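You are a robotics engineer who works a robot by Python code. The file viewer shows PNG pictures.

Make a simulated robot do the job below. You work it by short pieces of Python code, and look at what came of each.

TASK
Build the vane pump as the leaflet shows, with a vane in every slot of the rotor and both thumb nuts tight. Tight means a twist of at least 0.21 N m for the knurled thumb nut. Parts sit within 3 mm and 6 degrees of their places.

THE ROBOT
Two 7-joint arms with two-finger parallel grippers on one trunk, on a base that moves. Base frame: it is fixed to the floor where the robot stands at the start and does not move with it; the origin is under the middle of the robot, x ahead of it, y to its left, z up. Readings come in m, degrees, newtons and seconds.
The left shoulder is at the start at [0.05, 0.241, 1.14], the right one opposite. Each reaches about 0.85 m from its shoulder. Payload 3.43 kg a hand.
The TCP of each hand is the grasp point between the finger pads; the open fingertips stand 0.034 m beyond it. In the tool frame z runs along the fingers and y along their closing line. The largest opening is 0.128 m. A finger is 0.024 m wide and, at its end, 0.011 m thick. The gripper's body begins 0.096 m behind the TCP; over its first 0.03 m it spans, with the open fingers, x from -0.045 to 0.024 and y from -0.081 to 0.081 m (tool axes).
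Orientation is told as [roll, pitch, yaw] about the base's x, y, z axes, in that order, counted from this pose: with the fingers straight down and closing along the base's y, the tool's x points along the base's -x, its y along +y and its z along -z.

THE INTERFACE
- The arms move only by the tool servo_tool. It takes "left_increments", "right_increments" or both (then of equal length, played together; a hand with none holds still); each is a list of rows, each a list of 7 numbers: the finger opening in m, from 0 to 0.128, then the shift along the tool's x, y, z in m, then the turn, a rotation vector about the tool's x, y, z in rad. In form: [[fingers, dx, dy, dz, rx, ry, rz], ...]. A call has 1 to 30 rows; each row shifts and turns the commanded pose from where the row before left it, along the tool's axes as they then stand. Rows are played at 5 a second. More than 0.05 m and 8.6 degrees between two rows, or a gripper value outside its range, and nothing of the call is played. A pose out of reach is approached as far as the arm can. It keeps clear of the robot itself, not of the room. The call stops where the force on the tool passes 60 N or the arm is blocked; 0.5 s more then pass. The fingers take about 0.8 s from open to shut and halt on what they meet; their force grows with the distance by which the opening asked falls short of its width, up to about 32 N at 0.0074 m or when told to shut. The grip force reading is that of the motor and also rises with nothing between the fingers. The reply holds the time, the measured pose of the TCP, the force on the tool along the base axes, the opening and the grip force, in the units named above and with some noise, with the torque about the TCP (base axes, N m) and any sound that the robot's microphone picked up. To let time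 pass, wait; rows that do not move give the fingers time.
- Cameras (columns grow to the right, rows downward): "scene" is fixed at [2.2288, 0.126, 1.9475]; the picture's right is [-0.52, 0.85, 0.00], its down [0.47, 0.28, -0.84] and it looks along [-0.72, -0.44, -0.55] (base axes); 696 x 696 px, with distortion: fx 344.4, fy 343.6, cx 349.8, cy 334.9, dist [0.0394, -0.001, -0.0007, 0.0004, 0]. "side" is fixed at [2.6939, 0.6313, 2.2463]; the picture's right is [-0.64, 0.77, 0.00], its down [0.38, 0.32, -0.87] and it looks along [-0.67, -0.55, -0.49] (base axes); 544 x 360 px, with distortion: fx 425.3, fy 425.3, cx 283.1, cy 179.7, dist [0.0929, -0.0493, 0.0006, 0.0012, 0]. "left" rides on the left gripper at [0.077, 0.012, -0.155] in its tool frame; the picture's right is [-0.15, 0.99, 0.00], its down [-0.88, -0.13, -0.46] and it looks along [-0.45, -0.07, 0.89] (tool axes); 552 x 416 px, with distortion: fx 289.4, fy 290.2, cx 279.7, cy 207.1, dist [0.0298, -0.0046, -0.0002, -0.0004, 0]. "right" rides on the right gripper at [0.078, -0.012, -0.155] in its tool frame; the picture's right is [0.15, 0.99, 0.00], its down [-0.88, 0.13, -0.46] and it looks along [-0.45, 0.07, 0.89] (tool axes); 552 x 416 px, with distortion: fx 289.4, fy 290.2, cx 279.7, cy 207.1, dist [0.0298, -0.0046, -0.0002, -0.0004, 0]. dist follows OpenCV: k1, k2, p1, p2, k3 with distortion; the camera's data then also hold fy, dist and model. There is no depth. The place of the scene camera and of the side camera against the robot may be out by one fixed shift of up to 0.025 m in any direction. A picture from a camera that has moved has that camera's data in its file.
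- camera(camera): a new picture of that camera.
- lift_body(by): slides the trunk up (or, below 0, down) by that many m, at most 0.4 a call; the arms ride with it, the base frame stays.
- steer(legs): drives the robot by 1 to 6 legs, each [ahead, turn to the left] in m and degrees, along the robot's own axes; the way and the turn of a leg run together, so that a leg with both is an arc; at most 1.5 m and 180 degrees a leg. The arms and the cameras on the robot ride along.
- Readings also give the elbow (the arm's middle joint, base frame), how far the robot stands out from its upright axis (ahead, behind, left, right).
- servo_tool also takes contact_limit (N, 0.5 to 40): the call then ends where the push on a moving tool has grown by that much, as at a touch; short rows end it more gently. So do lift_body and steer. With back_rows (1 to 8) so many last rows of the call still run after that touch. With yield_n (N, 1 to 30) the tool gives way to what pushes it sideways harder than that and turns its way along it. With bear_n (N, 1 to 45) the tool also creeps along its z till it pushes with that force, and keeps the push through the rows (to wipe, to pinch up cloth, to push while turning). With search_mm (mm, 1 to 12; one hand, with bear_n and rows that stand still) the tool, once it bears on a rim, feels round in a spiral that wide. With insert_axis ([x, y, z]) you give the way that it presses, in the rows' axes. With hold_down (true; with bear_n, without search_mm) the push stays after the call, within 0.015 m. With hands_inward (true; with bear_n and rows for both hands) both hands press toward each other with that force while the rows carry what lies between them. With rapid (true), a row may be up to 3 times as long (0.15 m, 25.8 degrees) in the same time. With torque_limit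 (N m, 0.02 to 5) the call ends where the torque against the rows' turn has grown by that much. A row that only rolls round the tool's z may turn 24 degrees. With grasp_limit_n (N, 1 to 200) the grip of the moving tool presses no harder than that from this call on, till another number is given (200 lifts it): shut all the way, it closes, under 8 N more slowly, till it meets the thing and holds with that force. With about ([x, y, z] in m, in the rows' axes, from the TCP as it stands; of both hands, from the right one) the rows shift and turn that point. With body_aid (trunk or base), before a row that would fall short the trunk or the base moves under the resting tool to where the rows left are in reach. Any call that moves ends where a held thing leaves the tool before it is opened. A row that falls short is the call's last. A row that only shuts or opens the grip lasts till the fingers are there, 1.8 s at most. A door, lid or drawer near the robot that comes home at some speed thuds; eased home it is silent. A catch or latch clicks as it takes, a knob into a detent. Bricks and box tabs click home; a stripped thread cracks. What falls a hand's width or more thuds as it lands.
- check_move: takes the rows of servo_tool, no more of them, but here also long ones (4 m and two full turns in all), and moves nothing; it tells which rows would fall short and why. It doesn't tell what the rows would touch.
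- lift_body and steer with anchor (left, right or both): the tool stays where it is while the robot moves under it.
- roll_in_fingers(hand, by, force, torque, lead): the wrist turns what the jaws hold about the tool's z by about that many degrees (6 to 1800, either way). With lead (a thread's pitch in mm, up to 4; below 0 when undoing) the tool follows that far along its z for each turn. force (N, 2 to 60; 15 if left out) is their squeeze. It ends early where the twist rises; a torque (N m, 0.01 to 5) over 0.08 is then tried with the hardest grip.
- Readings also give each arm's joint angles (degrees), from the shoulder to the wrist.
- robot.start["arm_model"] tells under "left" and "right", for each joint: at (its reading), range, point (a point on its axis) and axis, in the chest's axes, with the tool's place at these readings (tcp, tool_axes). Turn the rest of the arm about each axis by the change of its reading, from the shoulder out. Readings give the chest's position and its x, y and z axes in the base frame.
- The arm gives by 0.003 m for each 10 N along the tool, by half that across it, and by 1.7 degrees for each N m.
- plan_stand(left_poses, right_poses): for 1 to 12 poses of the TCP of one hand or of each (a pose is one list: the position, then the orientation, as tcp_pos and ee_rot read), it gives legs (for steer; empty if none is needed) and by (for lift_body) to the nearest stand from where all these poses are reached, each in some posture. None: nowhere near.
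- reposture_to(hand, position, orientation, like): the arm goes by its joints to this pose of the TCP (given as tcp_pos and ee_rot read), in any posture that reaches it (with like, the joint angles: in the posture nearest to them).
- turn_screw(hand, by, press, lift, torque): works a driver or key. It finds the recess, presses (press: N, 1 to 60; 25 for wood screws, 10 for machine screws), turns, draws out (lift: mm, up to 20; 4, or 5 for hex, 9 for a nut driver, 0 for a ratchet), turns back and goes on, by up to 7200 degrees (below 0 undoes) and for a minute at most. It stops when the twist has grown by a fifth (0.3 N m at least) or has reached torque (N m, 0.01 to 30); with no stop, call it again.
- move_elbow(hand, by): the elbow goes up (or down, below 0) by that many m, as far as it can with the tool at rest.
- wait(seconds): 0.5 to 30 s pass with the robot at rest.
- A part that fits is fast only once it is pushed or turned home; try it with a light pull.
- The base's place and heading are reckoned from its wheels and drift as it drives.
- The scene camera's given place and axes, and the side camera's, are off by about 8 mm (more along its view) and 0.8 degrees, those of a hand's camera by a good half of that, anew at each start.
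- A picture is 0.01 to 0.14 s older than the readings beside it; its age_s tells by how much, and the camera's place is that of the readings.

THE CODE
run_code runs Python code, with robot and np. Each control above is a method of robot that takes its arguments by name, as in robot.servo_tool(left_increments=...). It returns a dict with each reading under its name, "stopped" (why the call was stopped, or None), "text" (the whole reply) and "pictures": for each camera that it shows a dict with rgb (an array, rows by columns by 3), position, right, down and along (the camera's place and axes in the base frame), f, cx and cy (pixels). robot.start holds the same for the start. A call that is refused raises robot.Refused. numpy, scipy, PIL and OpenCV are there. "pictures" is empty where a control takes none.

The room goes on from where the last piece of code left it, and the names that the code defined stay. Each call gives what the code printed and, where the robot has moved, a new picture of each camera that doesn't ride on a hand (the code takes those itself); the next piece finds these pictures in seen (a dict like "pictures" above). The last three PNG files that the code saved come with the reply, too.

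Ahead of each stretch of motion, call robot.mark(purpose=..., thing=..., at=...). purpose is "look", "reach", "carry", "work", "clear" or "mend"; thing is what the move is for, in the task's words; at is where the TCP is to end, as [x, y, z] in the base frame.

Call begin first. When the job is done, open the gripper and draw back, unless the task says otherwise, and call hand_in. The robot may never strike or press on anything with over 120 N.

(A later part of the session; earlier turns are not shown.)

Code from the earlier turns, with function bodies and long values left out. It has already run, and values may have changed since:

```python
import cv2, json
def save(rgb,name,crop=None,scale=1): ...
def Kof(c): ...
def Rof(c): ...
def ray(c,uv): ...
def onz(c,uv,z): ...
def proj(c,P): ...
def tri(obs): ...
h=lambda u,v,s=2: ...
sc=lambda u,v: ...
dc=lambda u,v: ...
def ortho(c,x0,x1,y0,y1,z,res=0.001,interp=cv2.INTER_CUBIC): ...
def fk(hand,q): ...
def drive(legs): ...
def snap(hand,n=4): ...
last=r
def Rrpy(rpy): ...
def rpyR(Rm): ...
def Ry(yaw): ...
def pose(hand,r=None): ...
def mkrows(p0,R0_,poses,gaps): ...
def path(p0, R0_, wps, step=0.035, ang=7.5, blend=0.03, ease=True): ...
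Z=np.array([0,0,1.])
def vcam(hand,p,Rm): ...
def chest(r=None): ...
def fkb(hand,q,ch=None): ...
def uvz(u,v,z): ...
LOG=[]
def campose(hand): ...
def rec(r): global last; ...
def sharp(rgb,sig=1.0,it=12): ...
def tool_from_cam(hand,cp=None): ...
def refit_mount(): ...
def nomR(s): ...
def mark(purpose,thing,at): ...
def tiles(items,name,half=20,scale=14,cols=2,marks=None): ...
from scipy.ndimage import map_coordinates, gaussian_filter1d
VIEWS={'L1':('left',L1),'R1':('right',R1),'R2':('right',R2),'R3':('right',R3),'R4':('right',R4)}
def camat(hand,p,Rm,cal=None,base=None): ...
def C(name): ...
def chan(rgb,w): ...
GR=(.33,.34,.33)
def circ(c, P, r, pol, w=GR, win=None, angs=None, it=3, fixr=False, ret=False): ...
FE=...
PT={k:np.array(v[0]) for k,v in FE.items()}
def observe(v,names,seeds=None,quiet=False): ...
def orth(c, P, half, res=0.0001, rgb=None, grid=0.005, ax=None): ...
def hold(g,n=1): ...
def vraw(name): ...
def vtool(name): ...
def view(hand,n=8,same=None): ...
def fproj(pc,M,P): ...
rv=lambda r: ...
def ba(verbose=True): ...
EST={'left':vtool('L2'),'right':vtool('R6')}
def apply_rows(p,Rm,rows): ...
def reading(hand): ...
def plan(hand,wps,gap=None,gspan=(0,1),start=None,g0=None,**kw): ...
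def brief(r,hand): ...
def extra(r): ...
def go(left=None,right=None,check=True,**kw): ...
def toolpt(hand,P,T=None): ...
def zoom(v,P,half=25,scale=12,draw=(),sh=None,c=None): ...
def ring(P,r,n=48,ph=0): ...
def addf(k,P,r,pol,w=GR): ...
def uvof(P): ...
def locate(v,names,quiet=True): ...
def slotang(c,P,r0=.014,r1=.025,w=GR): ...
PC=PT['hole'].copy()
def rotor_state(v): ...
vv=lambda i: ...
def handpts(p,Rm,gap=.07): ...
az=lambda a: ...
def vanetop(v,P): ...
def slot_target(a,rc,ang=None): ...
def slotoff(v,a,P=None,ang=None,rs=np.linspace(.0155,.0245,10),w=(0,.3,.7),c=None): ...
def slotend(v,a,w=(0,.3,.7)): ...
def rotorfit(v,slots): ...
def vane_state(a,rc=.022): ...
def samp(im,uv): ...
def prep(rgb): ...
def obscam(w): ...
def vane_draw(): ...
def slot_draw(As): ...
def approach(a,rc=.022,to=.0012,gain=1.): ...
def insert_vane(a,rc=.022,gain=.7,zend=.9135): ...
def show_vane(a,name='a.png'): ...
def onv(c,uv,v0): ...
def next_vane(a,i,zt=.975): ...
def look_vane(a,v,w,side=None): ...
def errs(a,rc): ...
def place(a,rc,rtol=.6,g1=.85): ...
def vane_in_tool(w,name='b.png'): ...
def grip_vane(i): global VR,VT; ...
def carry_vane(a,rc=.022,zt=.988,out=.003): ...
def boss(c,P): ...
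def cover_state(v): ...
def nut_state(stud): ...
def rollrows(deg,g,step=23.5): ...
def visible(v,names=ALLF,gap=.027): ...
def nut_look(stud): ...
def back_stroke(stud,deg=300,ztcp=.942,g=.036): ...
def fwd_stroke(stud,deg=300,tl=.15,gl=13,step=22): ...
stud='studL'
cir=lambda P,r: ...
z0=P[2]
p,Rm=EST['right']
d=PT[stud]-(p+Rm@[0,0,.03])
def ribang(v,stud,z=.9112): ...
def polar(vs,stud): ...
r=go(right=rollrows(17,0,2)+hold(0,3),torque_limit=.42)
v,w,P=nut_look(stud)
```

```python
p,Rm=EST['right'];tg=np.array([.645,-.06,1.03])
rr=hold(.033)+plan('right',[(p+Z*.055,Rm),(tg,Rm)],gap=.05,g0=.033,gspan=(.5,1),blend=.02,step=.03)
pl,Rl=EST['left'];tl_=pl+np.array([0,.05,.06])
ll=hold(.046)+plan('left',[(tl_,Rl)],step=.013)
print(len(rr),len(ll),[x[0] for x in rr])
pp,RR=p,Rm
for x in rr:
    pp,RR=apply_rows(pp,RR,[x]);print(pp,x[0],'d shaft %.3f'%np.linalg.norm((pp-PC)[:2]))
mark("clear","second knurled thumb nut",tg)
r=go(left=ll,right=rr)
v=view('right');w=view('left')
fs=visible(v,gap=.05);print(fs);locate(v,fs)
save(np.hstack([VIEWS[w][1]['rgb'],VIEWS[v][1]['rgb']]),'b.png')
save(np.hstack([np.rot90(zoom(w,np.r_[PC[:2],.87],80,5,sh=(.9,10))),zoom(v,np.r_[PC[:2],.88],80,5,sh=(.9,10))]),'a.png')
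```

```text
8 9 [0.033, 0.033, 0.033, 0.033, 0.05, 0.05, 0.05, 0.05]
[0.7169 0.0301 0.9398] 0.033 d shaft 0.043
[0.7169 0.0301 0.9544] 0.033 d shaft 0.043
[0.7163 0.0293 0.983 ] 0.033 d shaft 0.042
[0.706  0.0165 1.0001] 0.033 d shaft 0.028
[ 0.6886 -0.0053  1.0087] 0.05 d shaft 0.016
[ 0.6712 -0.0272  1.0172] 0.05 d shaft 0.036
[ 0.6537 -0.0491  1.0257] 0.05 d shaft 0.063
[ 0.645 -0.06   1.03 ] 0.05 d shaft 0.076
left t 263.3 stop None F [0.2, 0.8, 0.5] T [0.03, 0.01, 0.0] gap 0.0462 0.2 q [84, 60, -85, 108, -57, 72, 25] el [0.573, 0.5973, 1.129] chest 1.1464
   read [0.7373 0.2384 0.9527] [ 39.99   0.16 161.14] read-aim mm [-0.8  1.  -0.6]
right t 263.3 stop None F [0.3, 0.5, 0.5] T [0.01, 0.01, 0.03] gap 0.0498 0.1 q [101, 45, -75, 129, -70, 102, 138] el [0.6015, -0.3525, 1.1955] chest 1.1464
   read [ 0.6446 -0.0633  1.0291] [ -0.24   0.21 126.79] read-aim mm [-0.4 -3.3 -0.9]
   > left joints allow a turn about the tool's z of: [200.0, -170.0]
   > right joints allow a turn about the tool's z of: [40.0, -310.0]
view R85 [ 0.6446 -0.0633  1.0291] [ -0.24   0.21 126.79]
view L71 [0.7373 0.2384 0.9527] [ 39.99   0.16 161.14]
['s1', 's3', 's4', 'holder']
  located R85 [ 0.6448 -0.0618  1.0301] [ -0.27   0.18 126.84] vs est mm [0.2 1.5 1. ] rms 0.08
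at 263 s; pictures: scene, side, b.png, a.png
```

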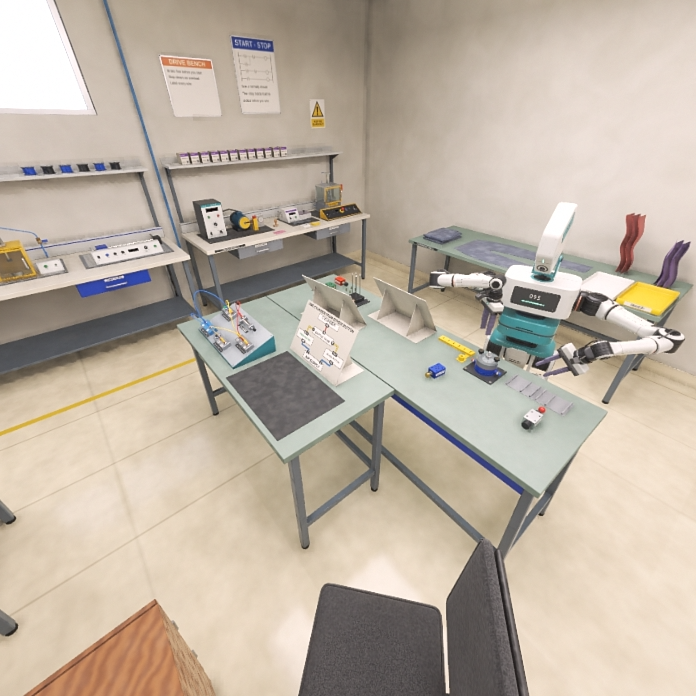

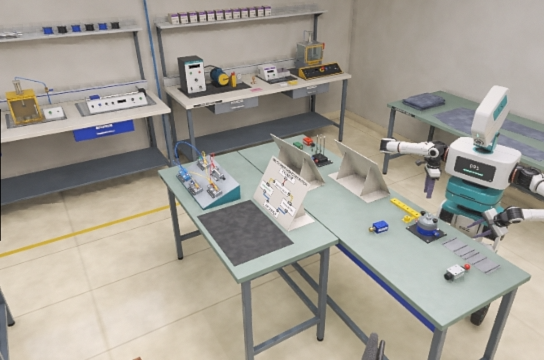

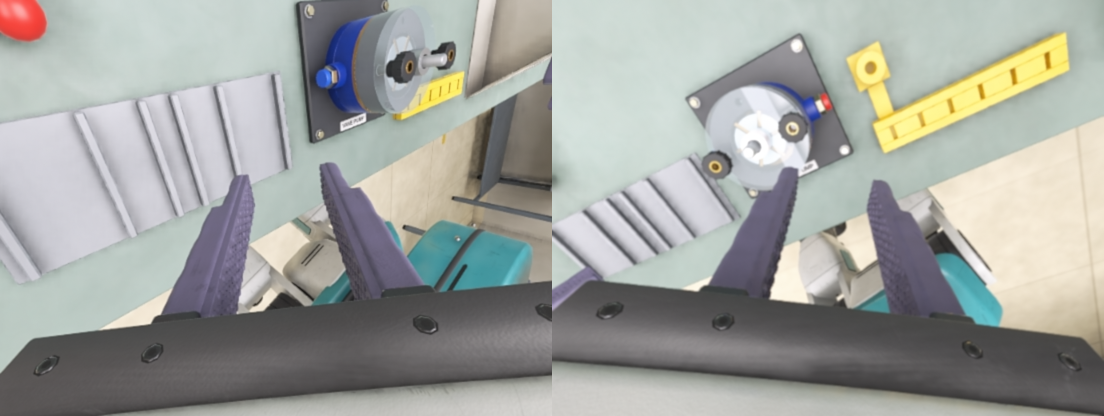

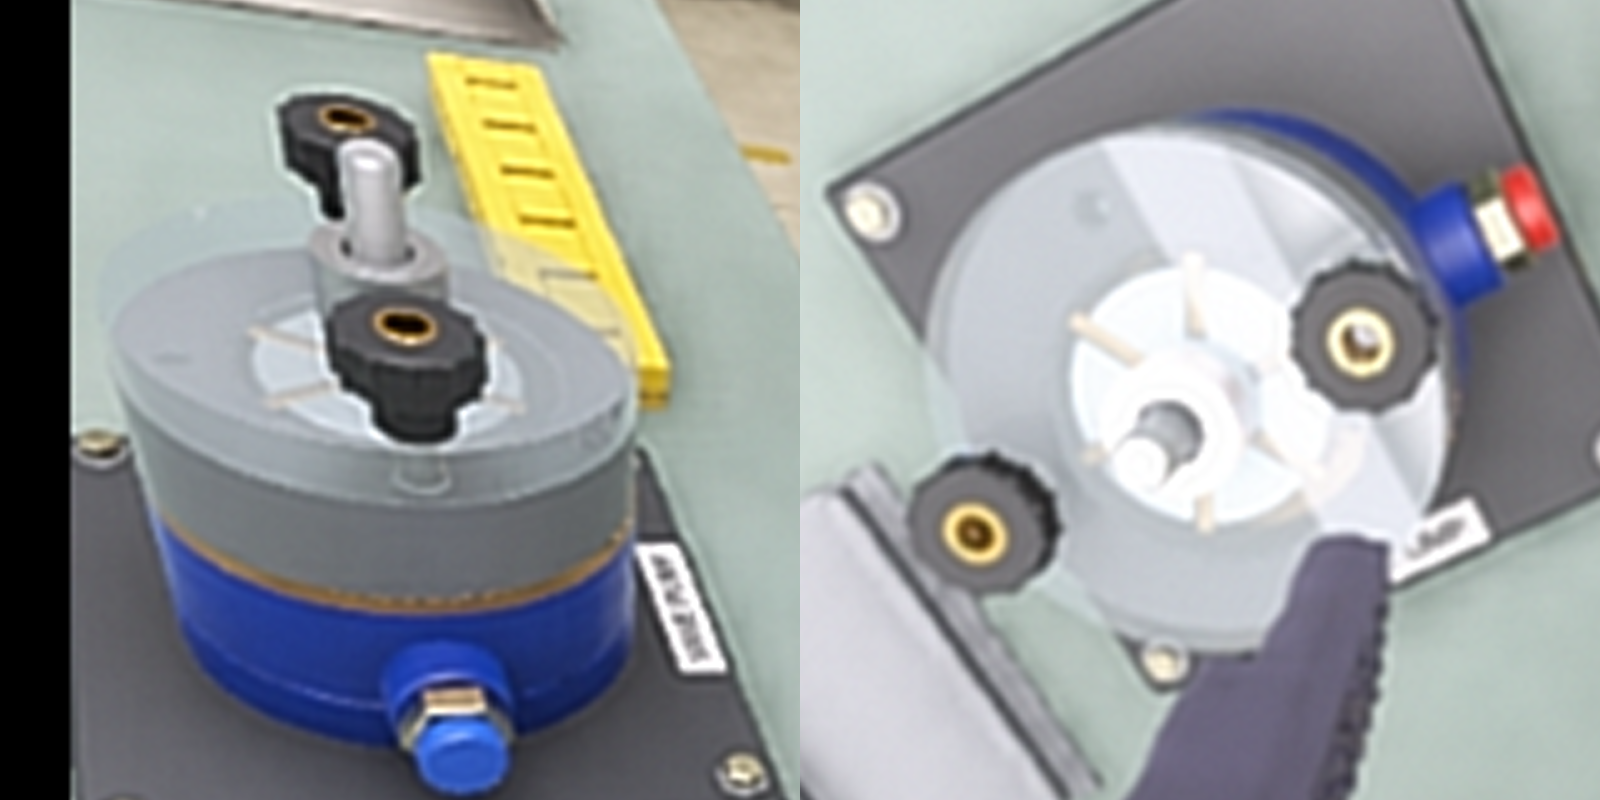

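```python
save(np.vstack([polar(['R66','R72','R85'],'studR'),polar(['R84','R85'],'studL')]),'a.png')
for s in ('studR','studL'):
    q=circ(C('R85'),np.r_[PT[s][:2],.9112],*FE['nut1'][1:]);print(s,q,((q[0]-PT[s])[:2]*1e3).round(2))
s0=robot.start['pictures']['scene']['rgb'];s1=np.mean([robot.camera(camera='scene')['pictures']['scene']['rgb'] for _ in range(4)],0).astype(np.uint8)
cr=lambda im:cv2.resize(im[255:485,270:620],None,fx=3.2,fy=3.2,interpolation=cv2.INTER_CUBIC)
save(np.vstack([cr(s0),cr(s1)]),'b.png')
print([ (r_['t'],l) for r_,_ in LOG for l in r_.get('text','').split('\n') if any(k in l.lower() for k in ('sound','thud','crack','click','heard'))])
print(max(np.linalg.norm(r_[k+'_ft_force']) for r_,_ in LOG for k in ('left','right') if k+'_ft_force' in r_))
```

```text
studR (array([ 0.6894, -0.0516,  0.9112]), np.float64(0.005953855202999651), np.float64(0.004203231933487539)) [0.19 0.13]
studL (array([0.7174, 0.03  , 0.9112]), np.float64(0.006083079011301337), np.float64(0.12171558220580797)) [0.25 0.32]
[]
8.509406559801922
at 263 s; pictures: a.png, b.png
```

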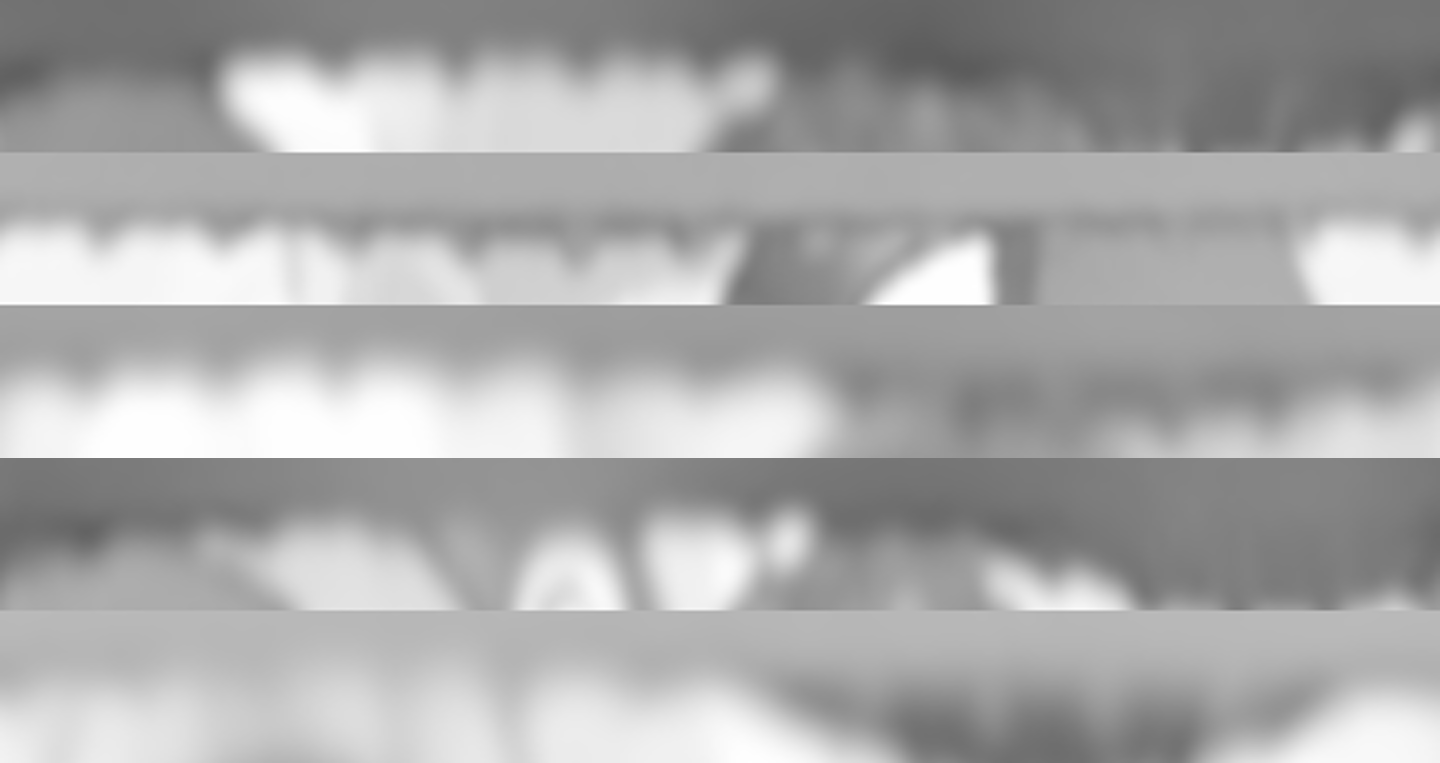

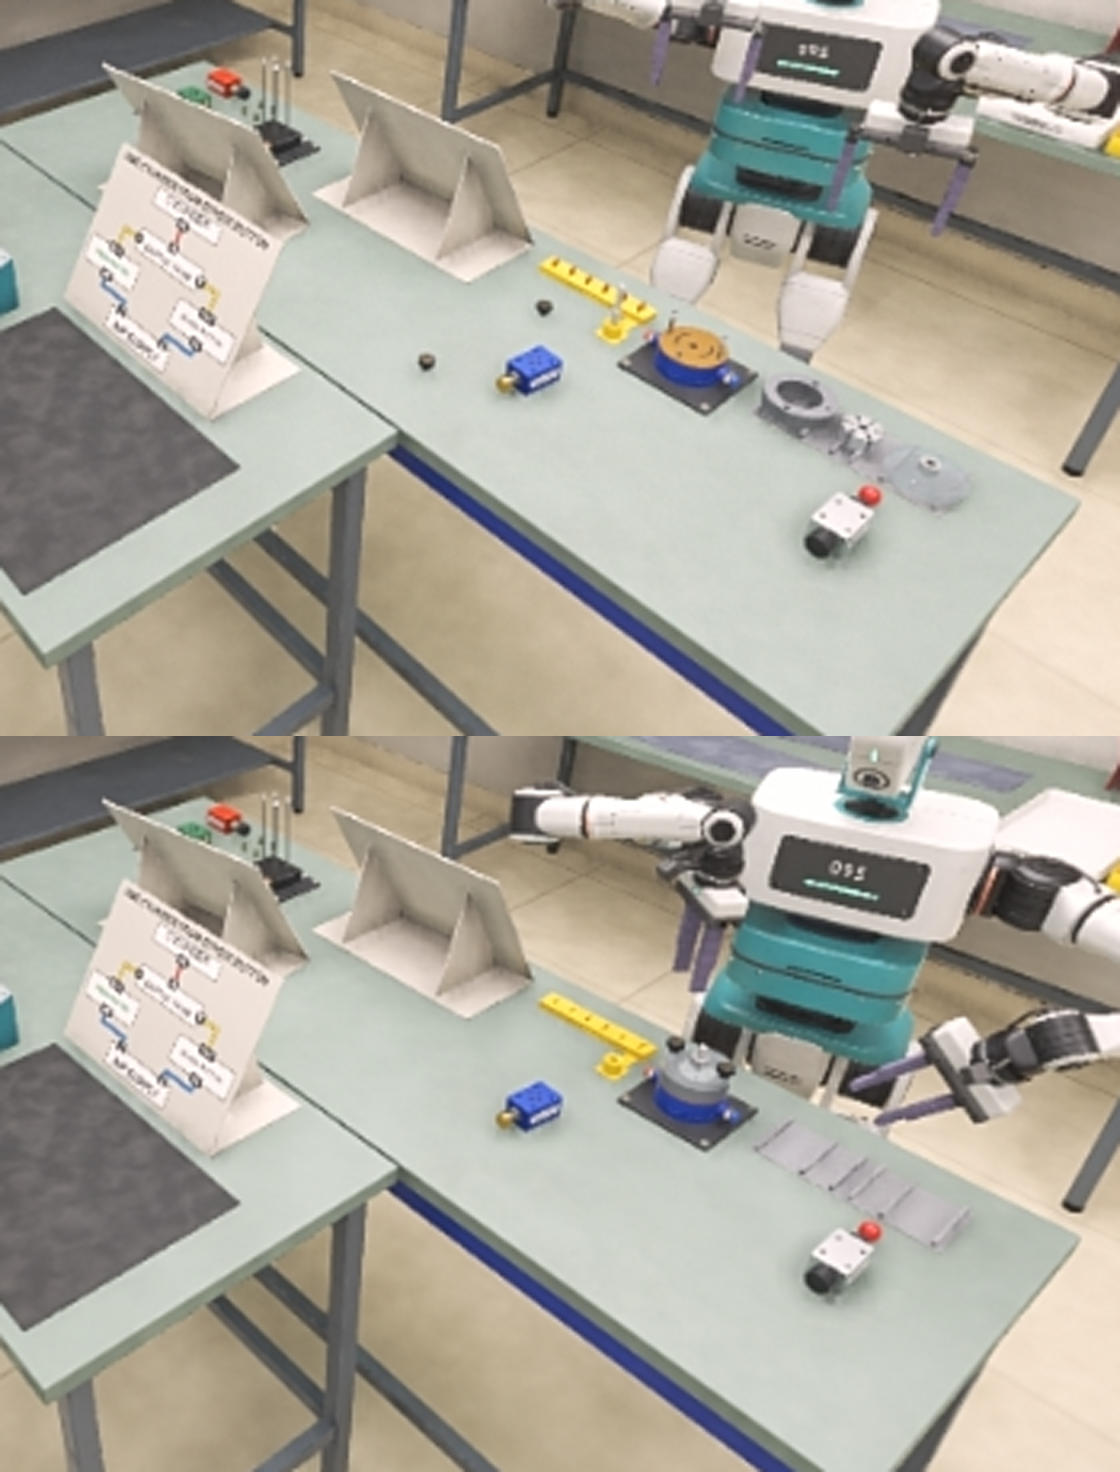

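Request:
hand_in()

```text
Handed in.
```

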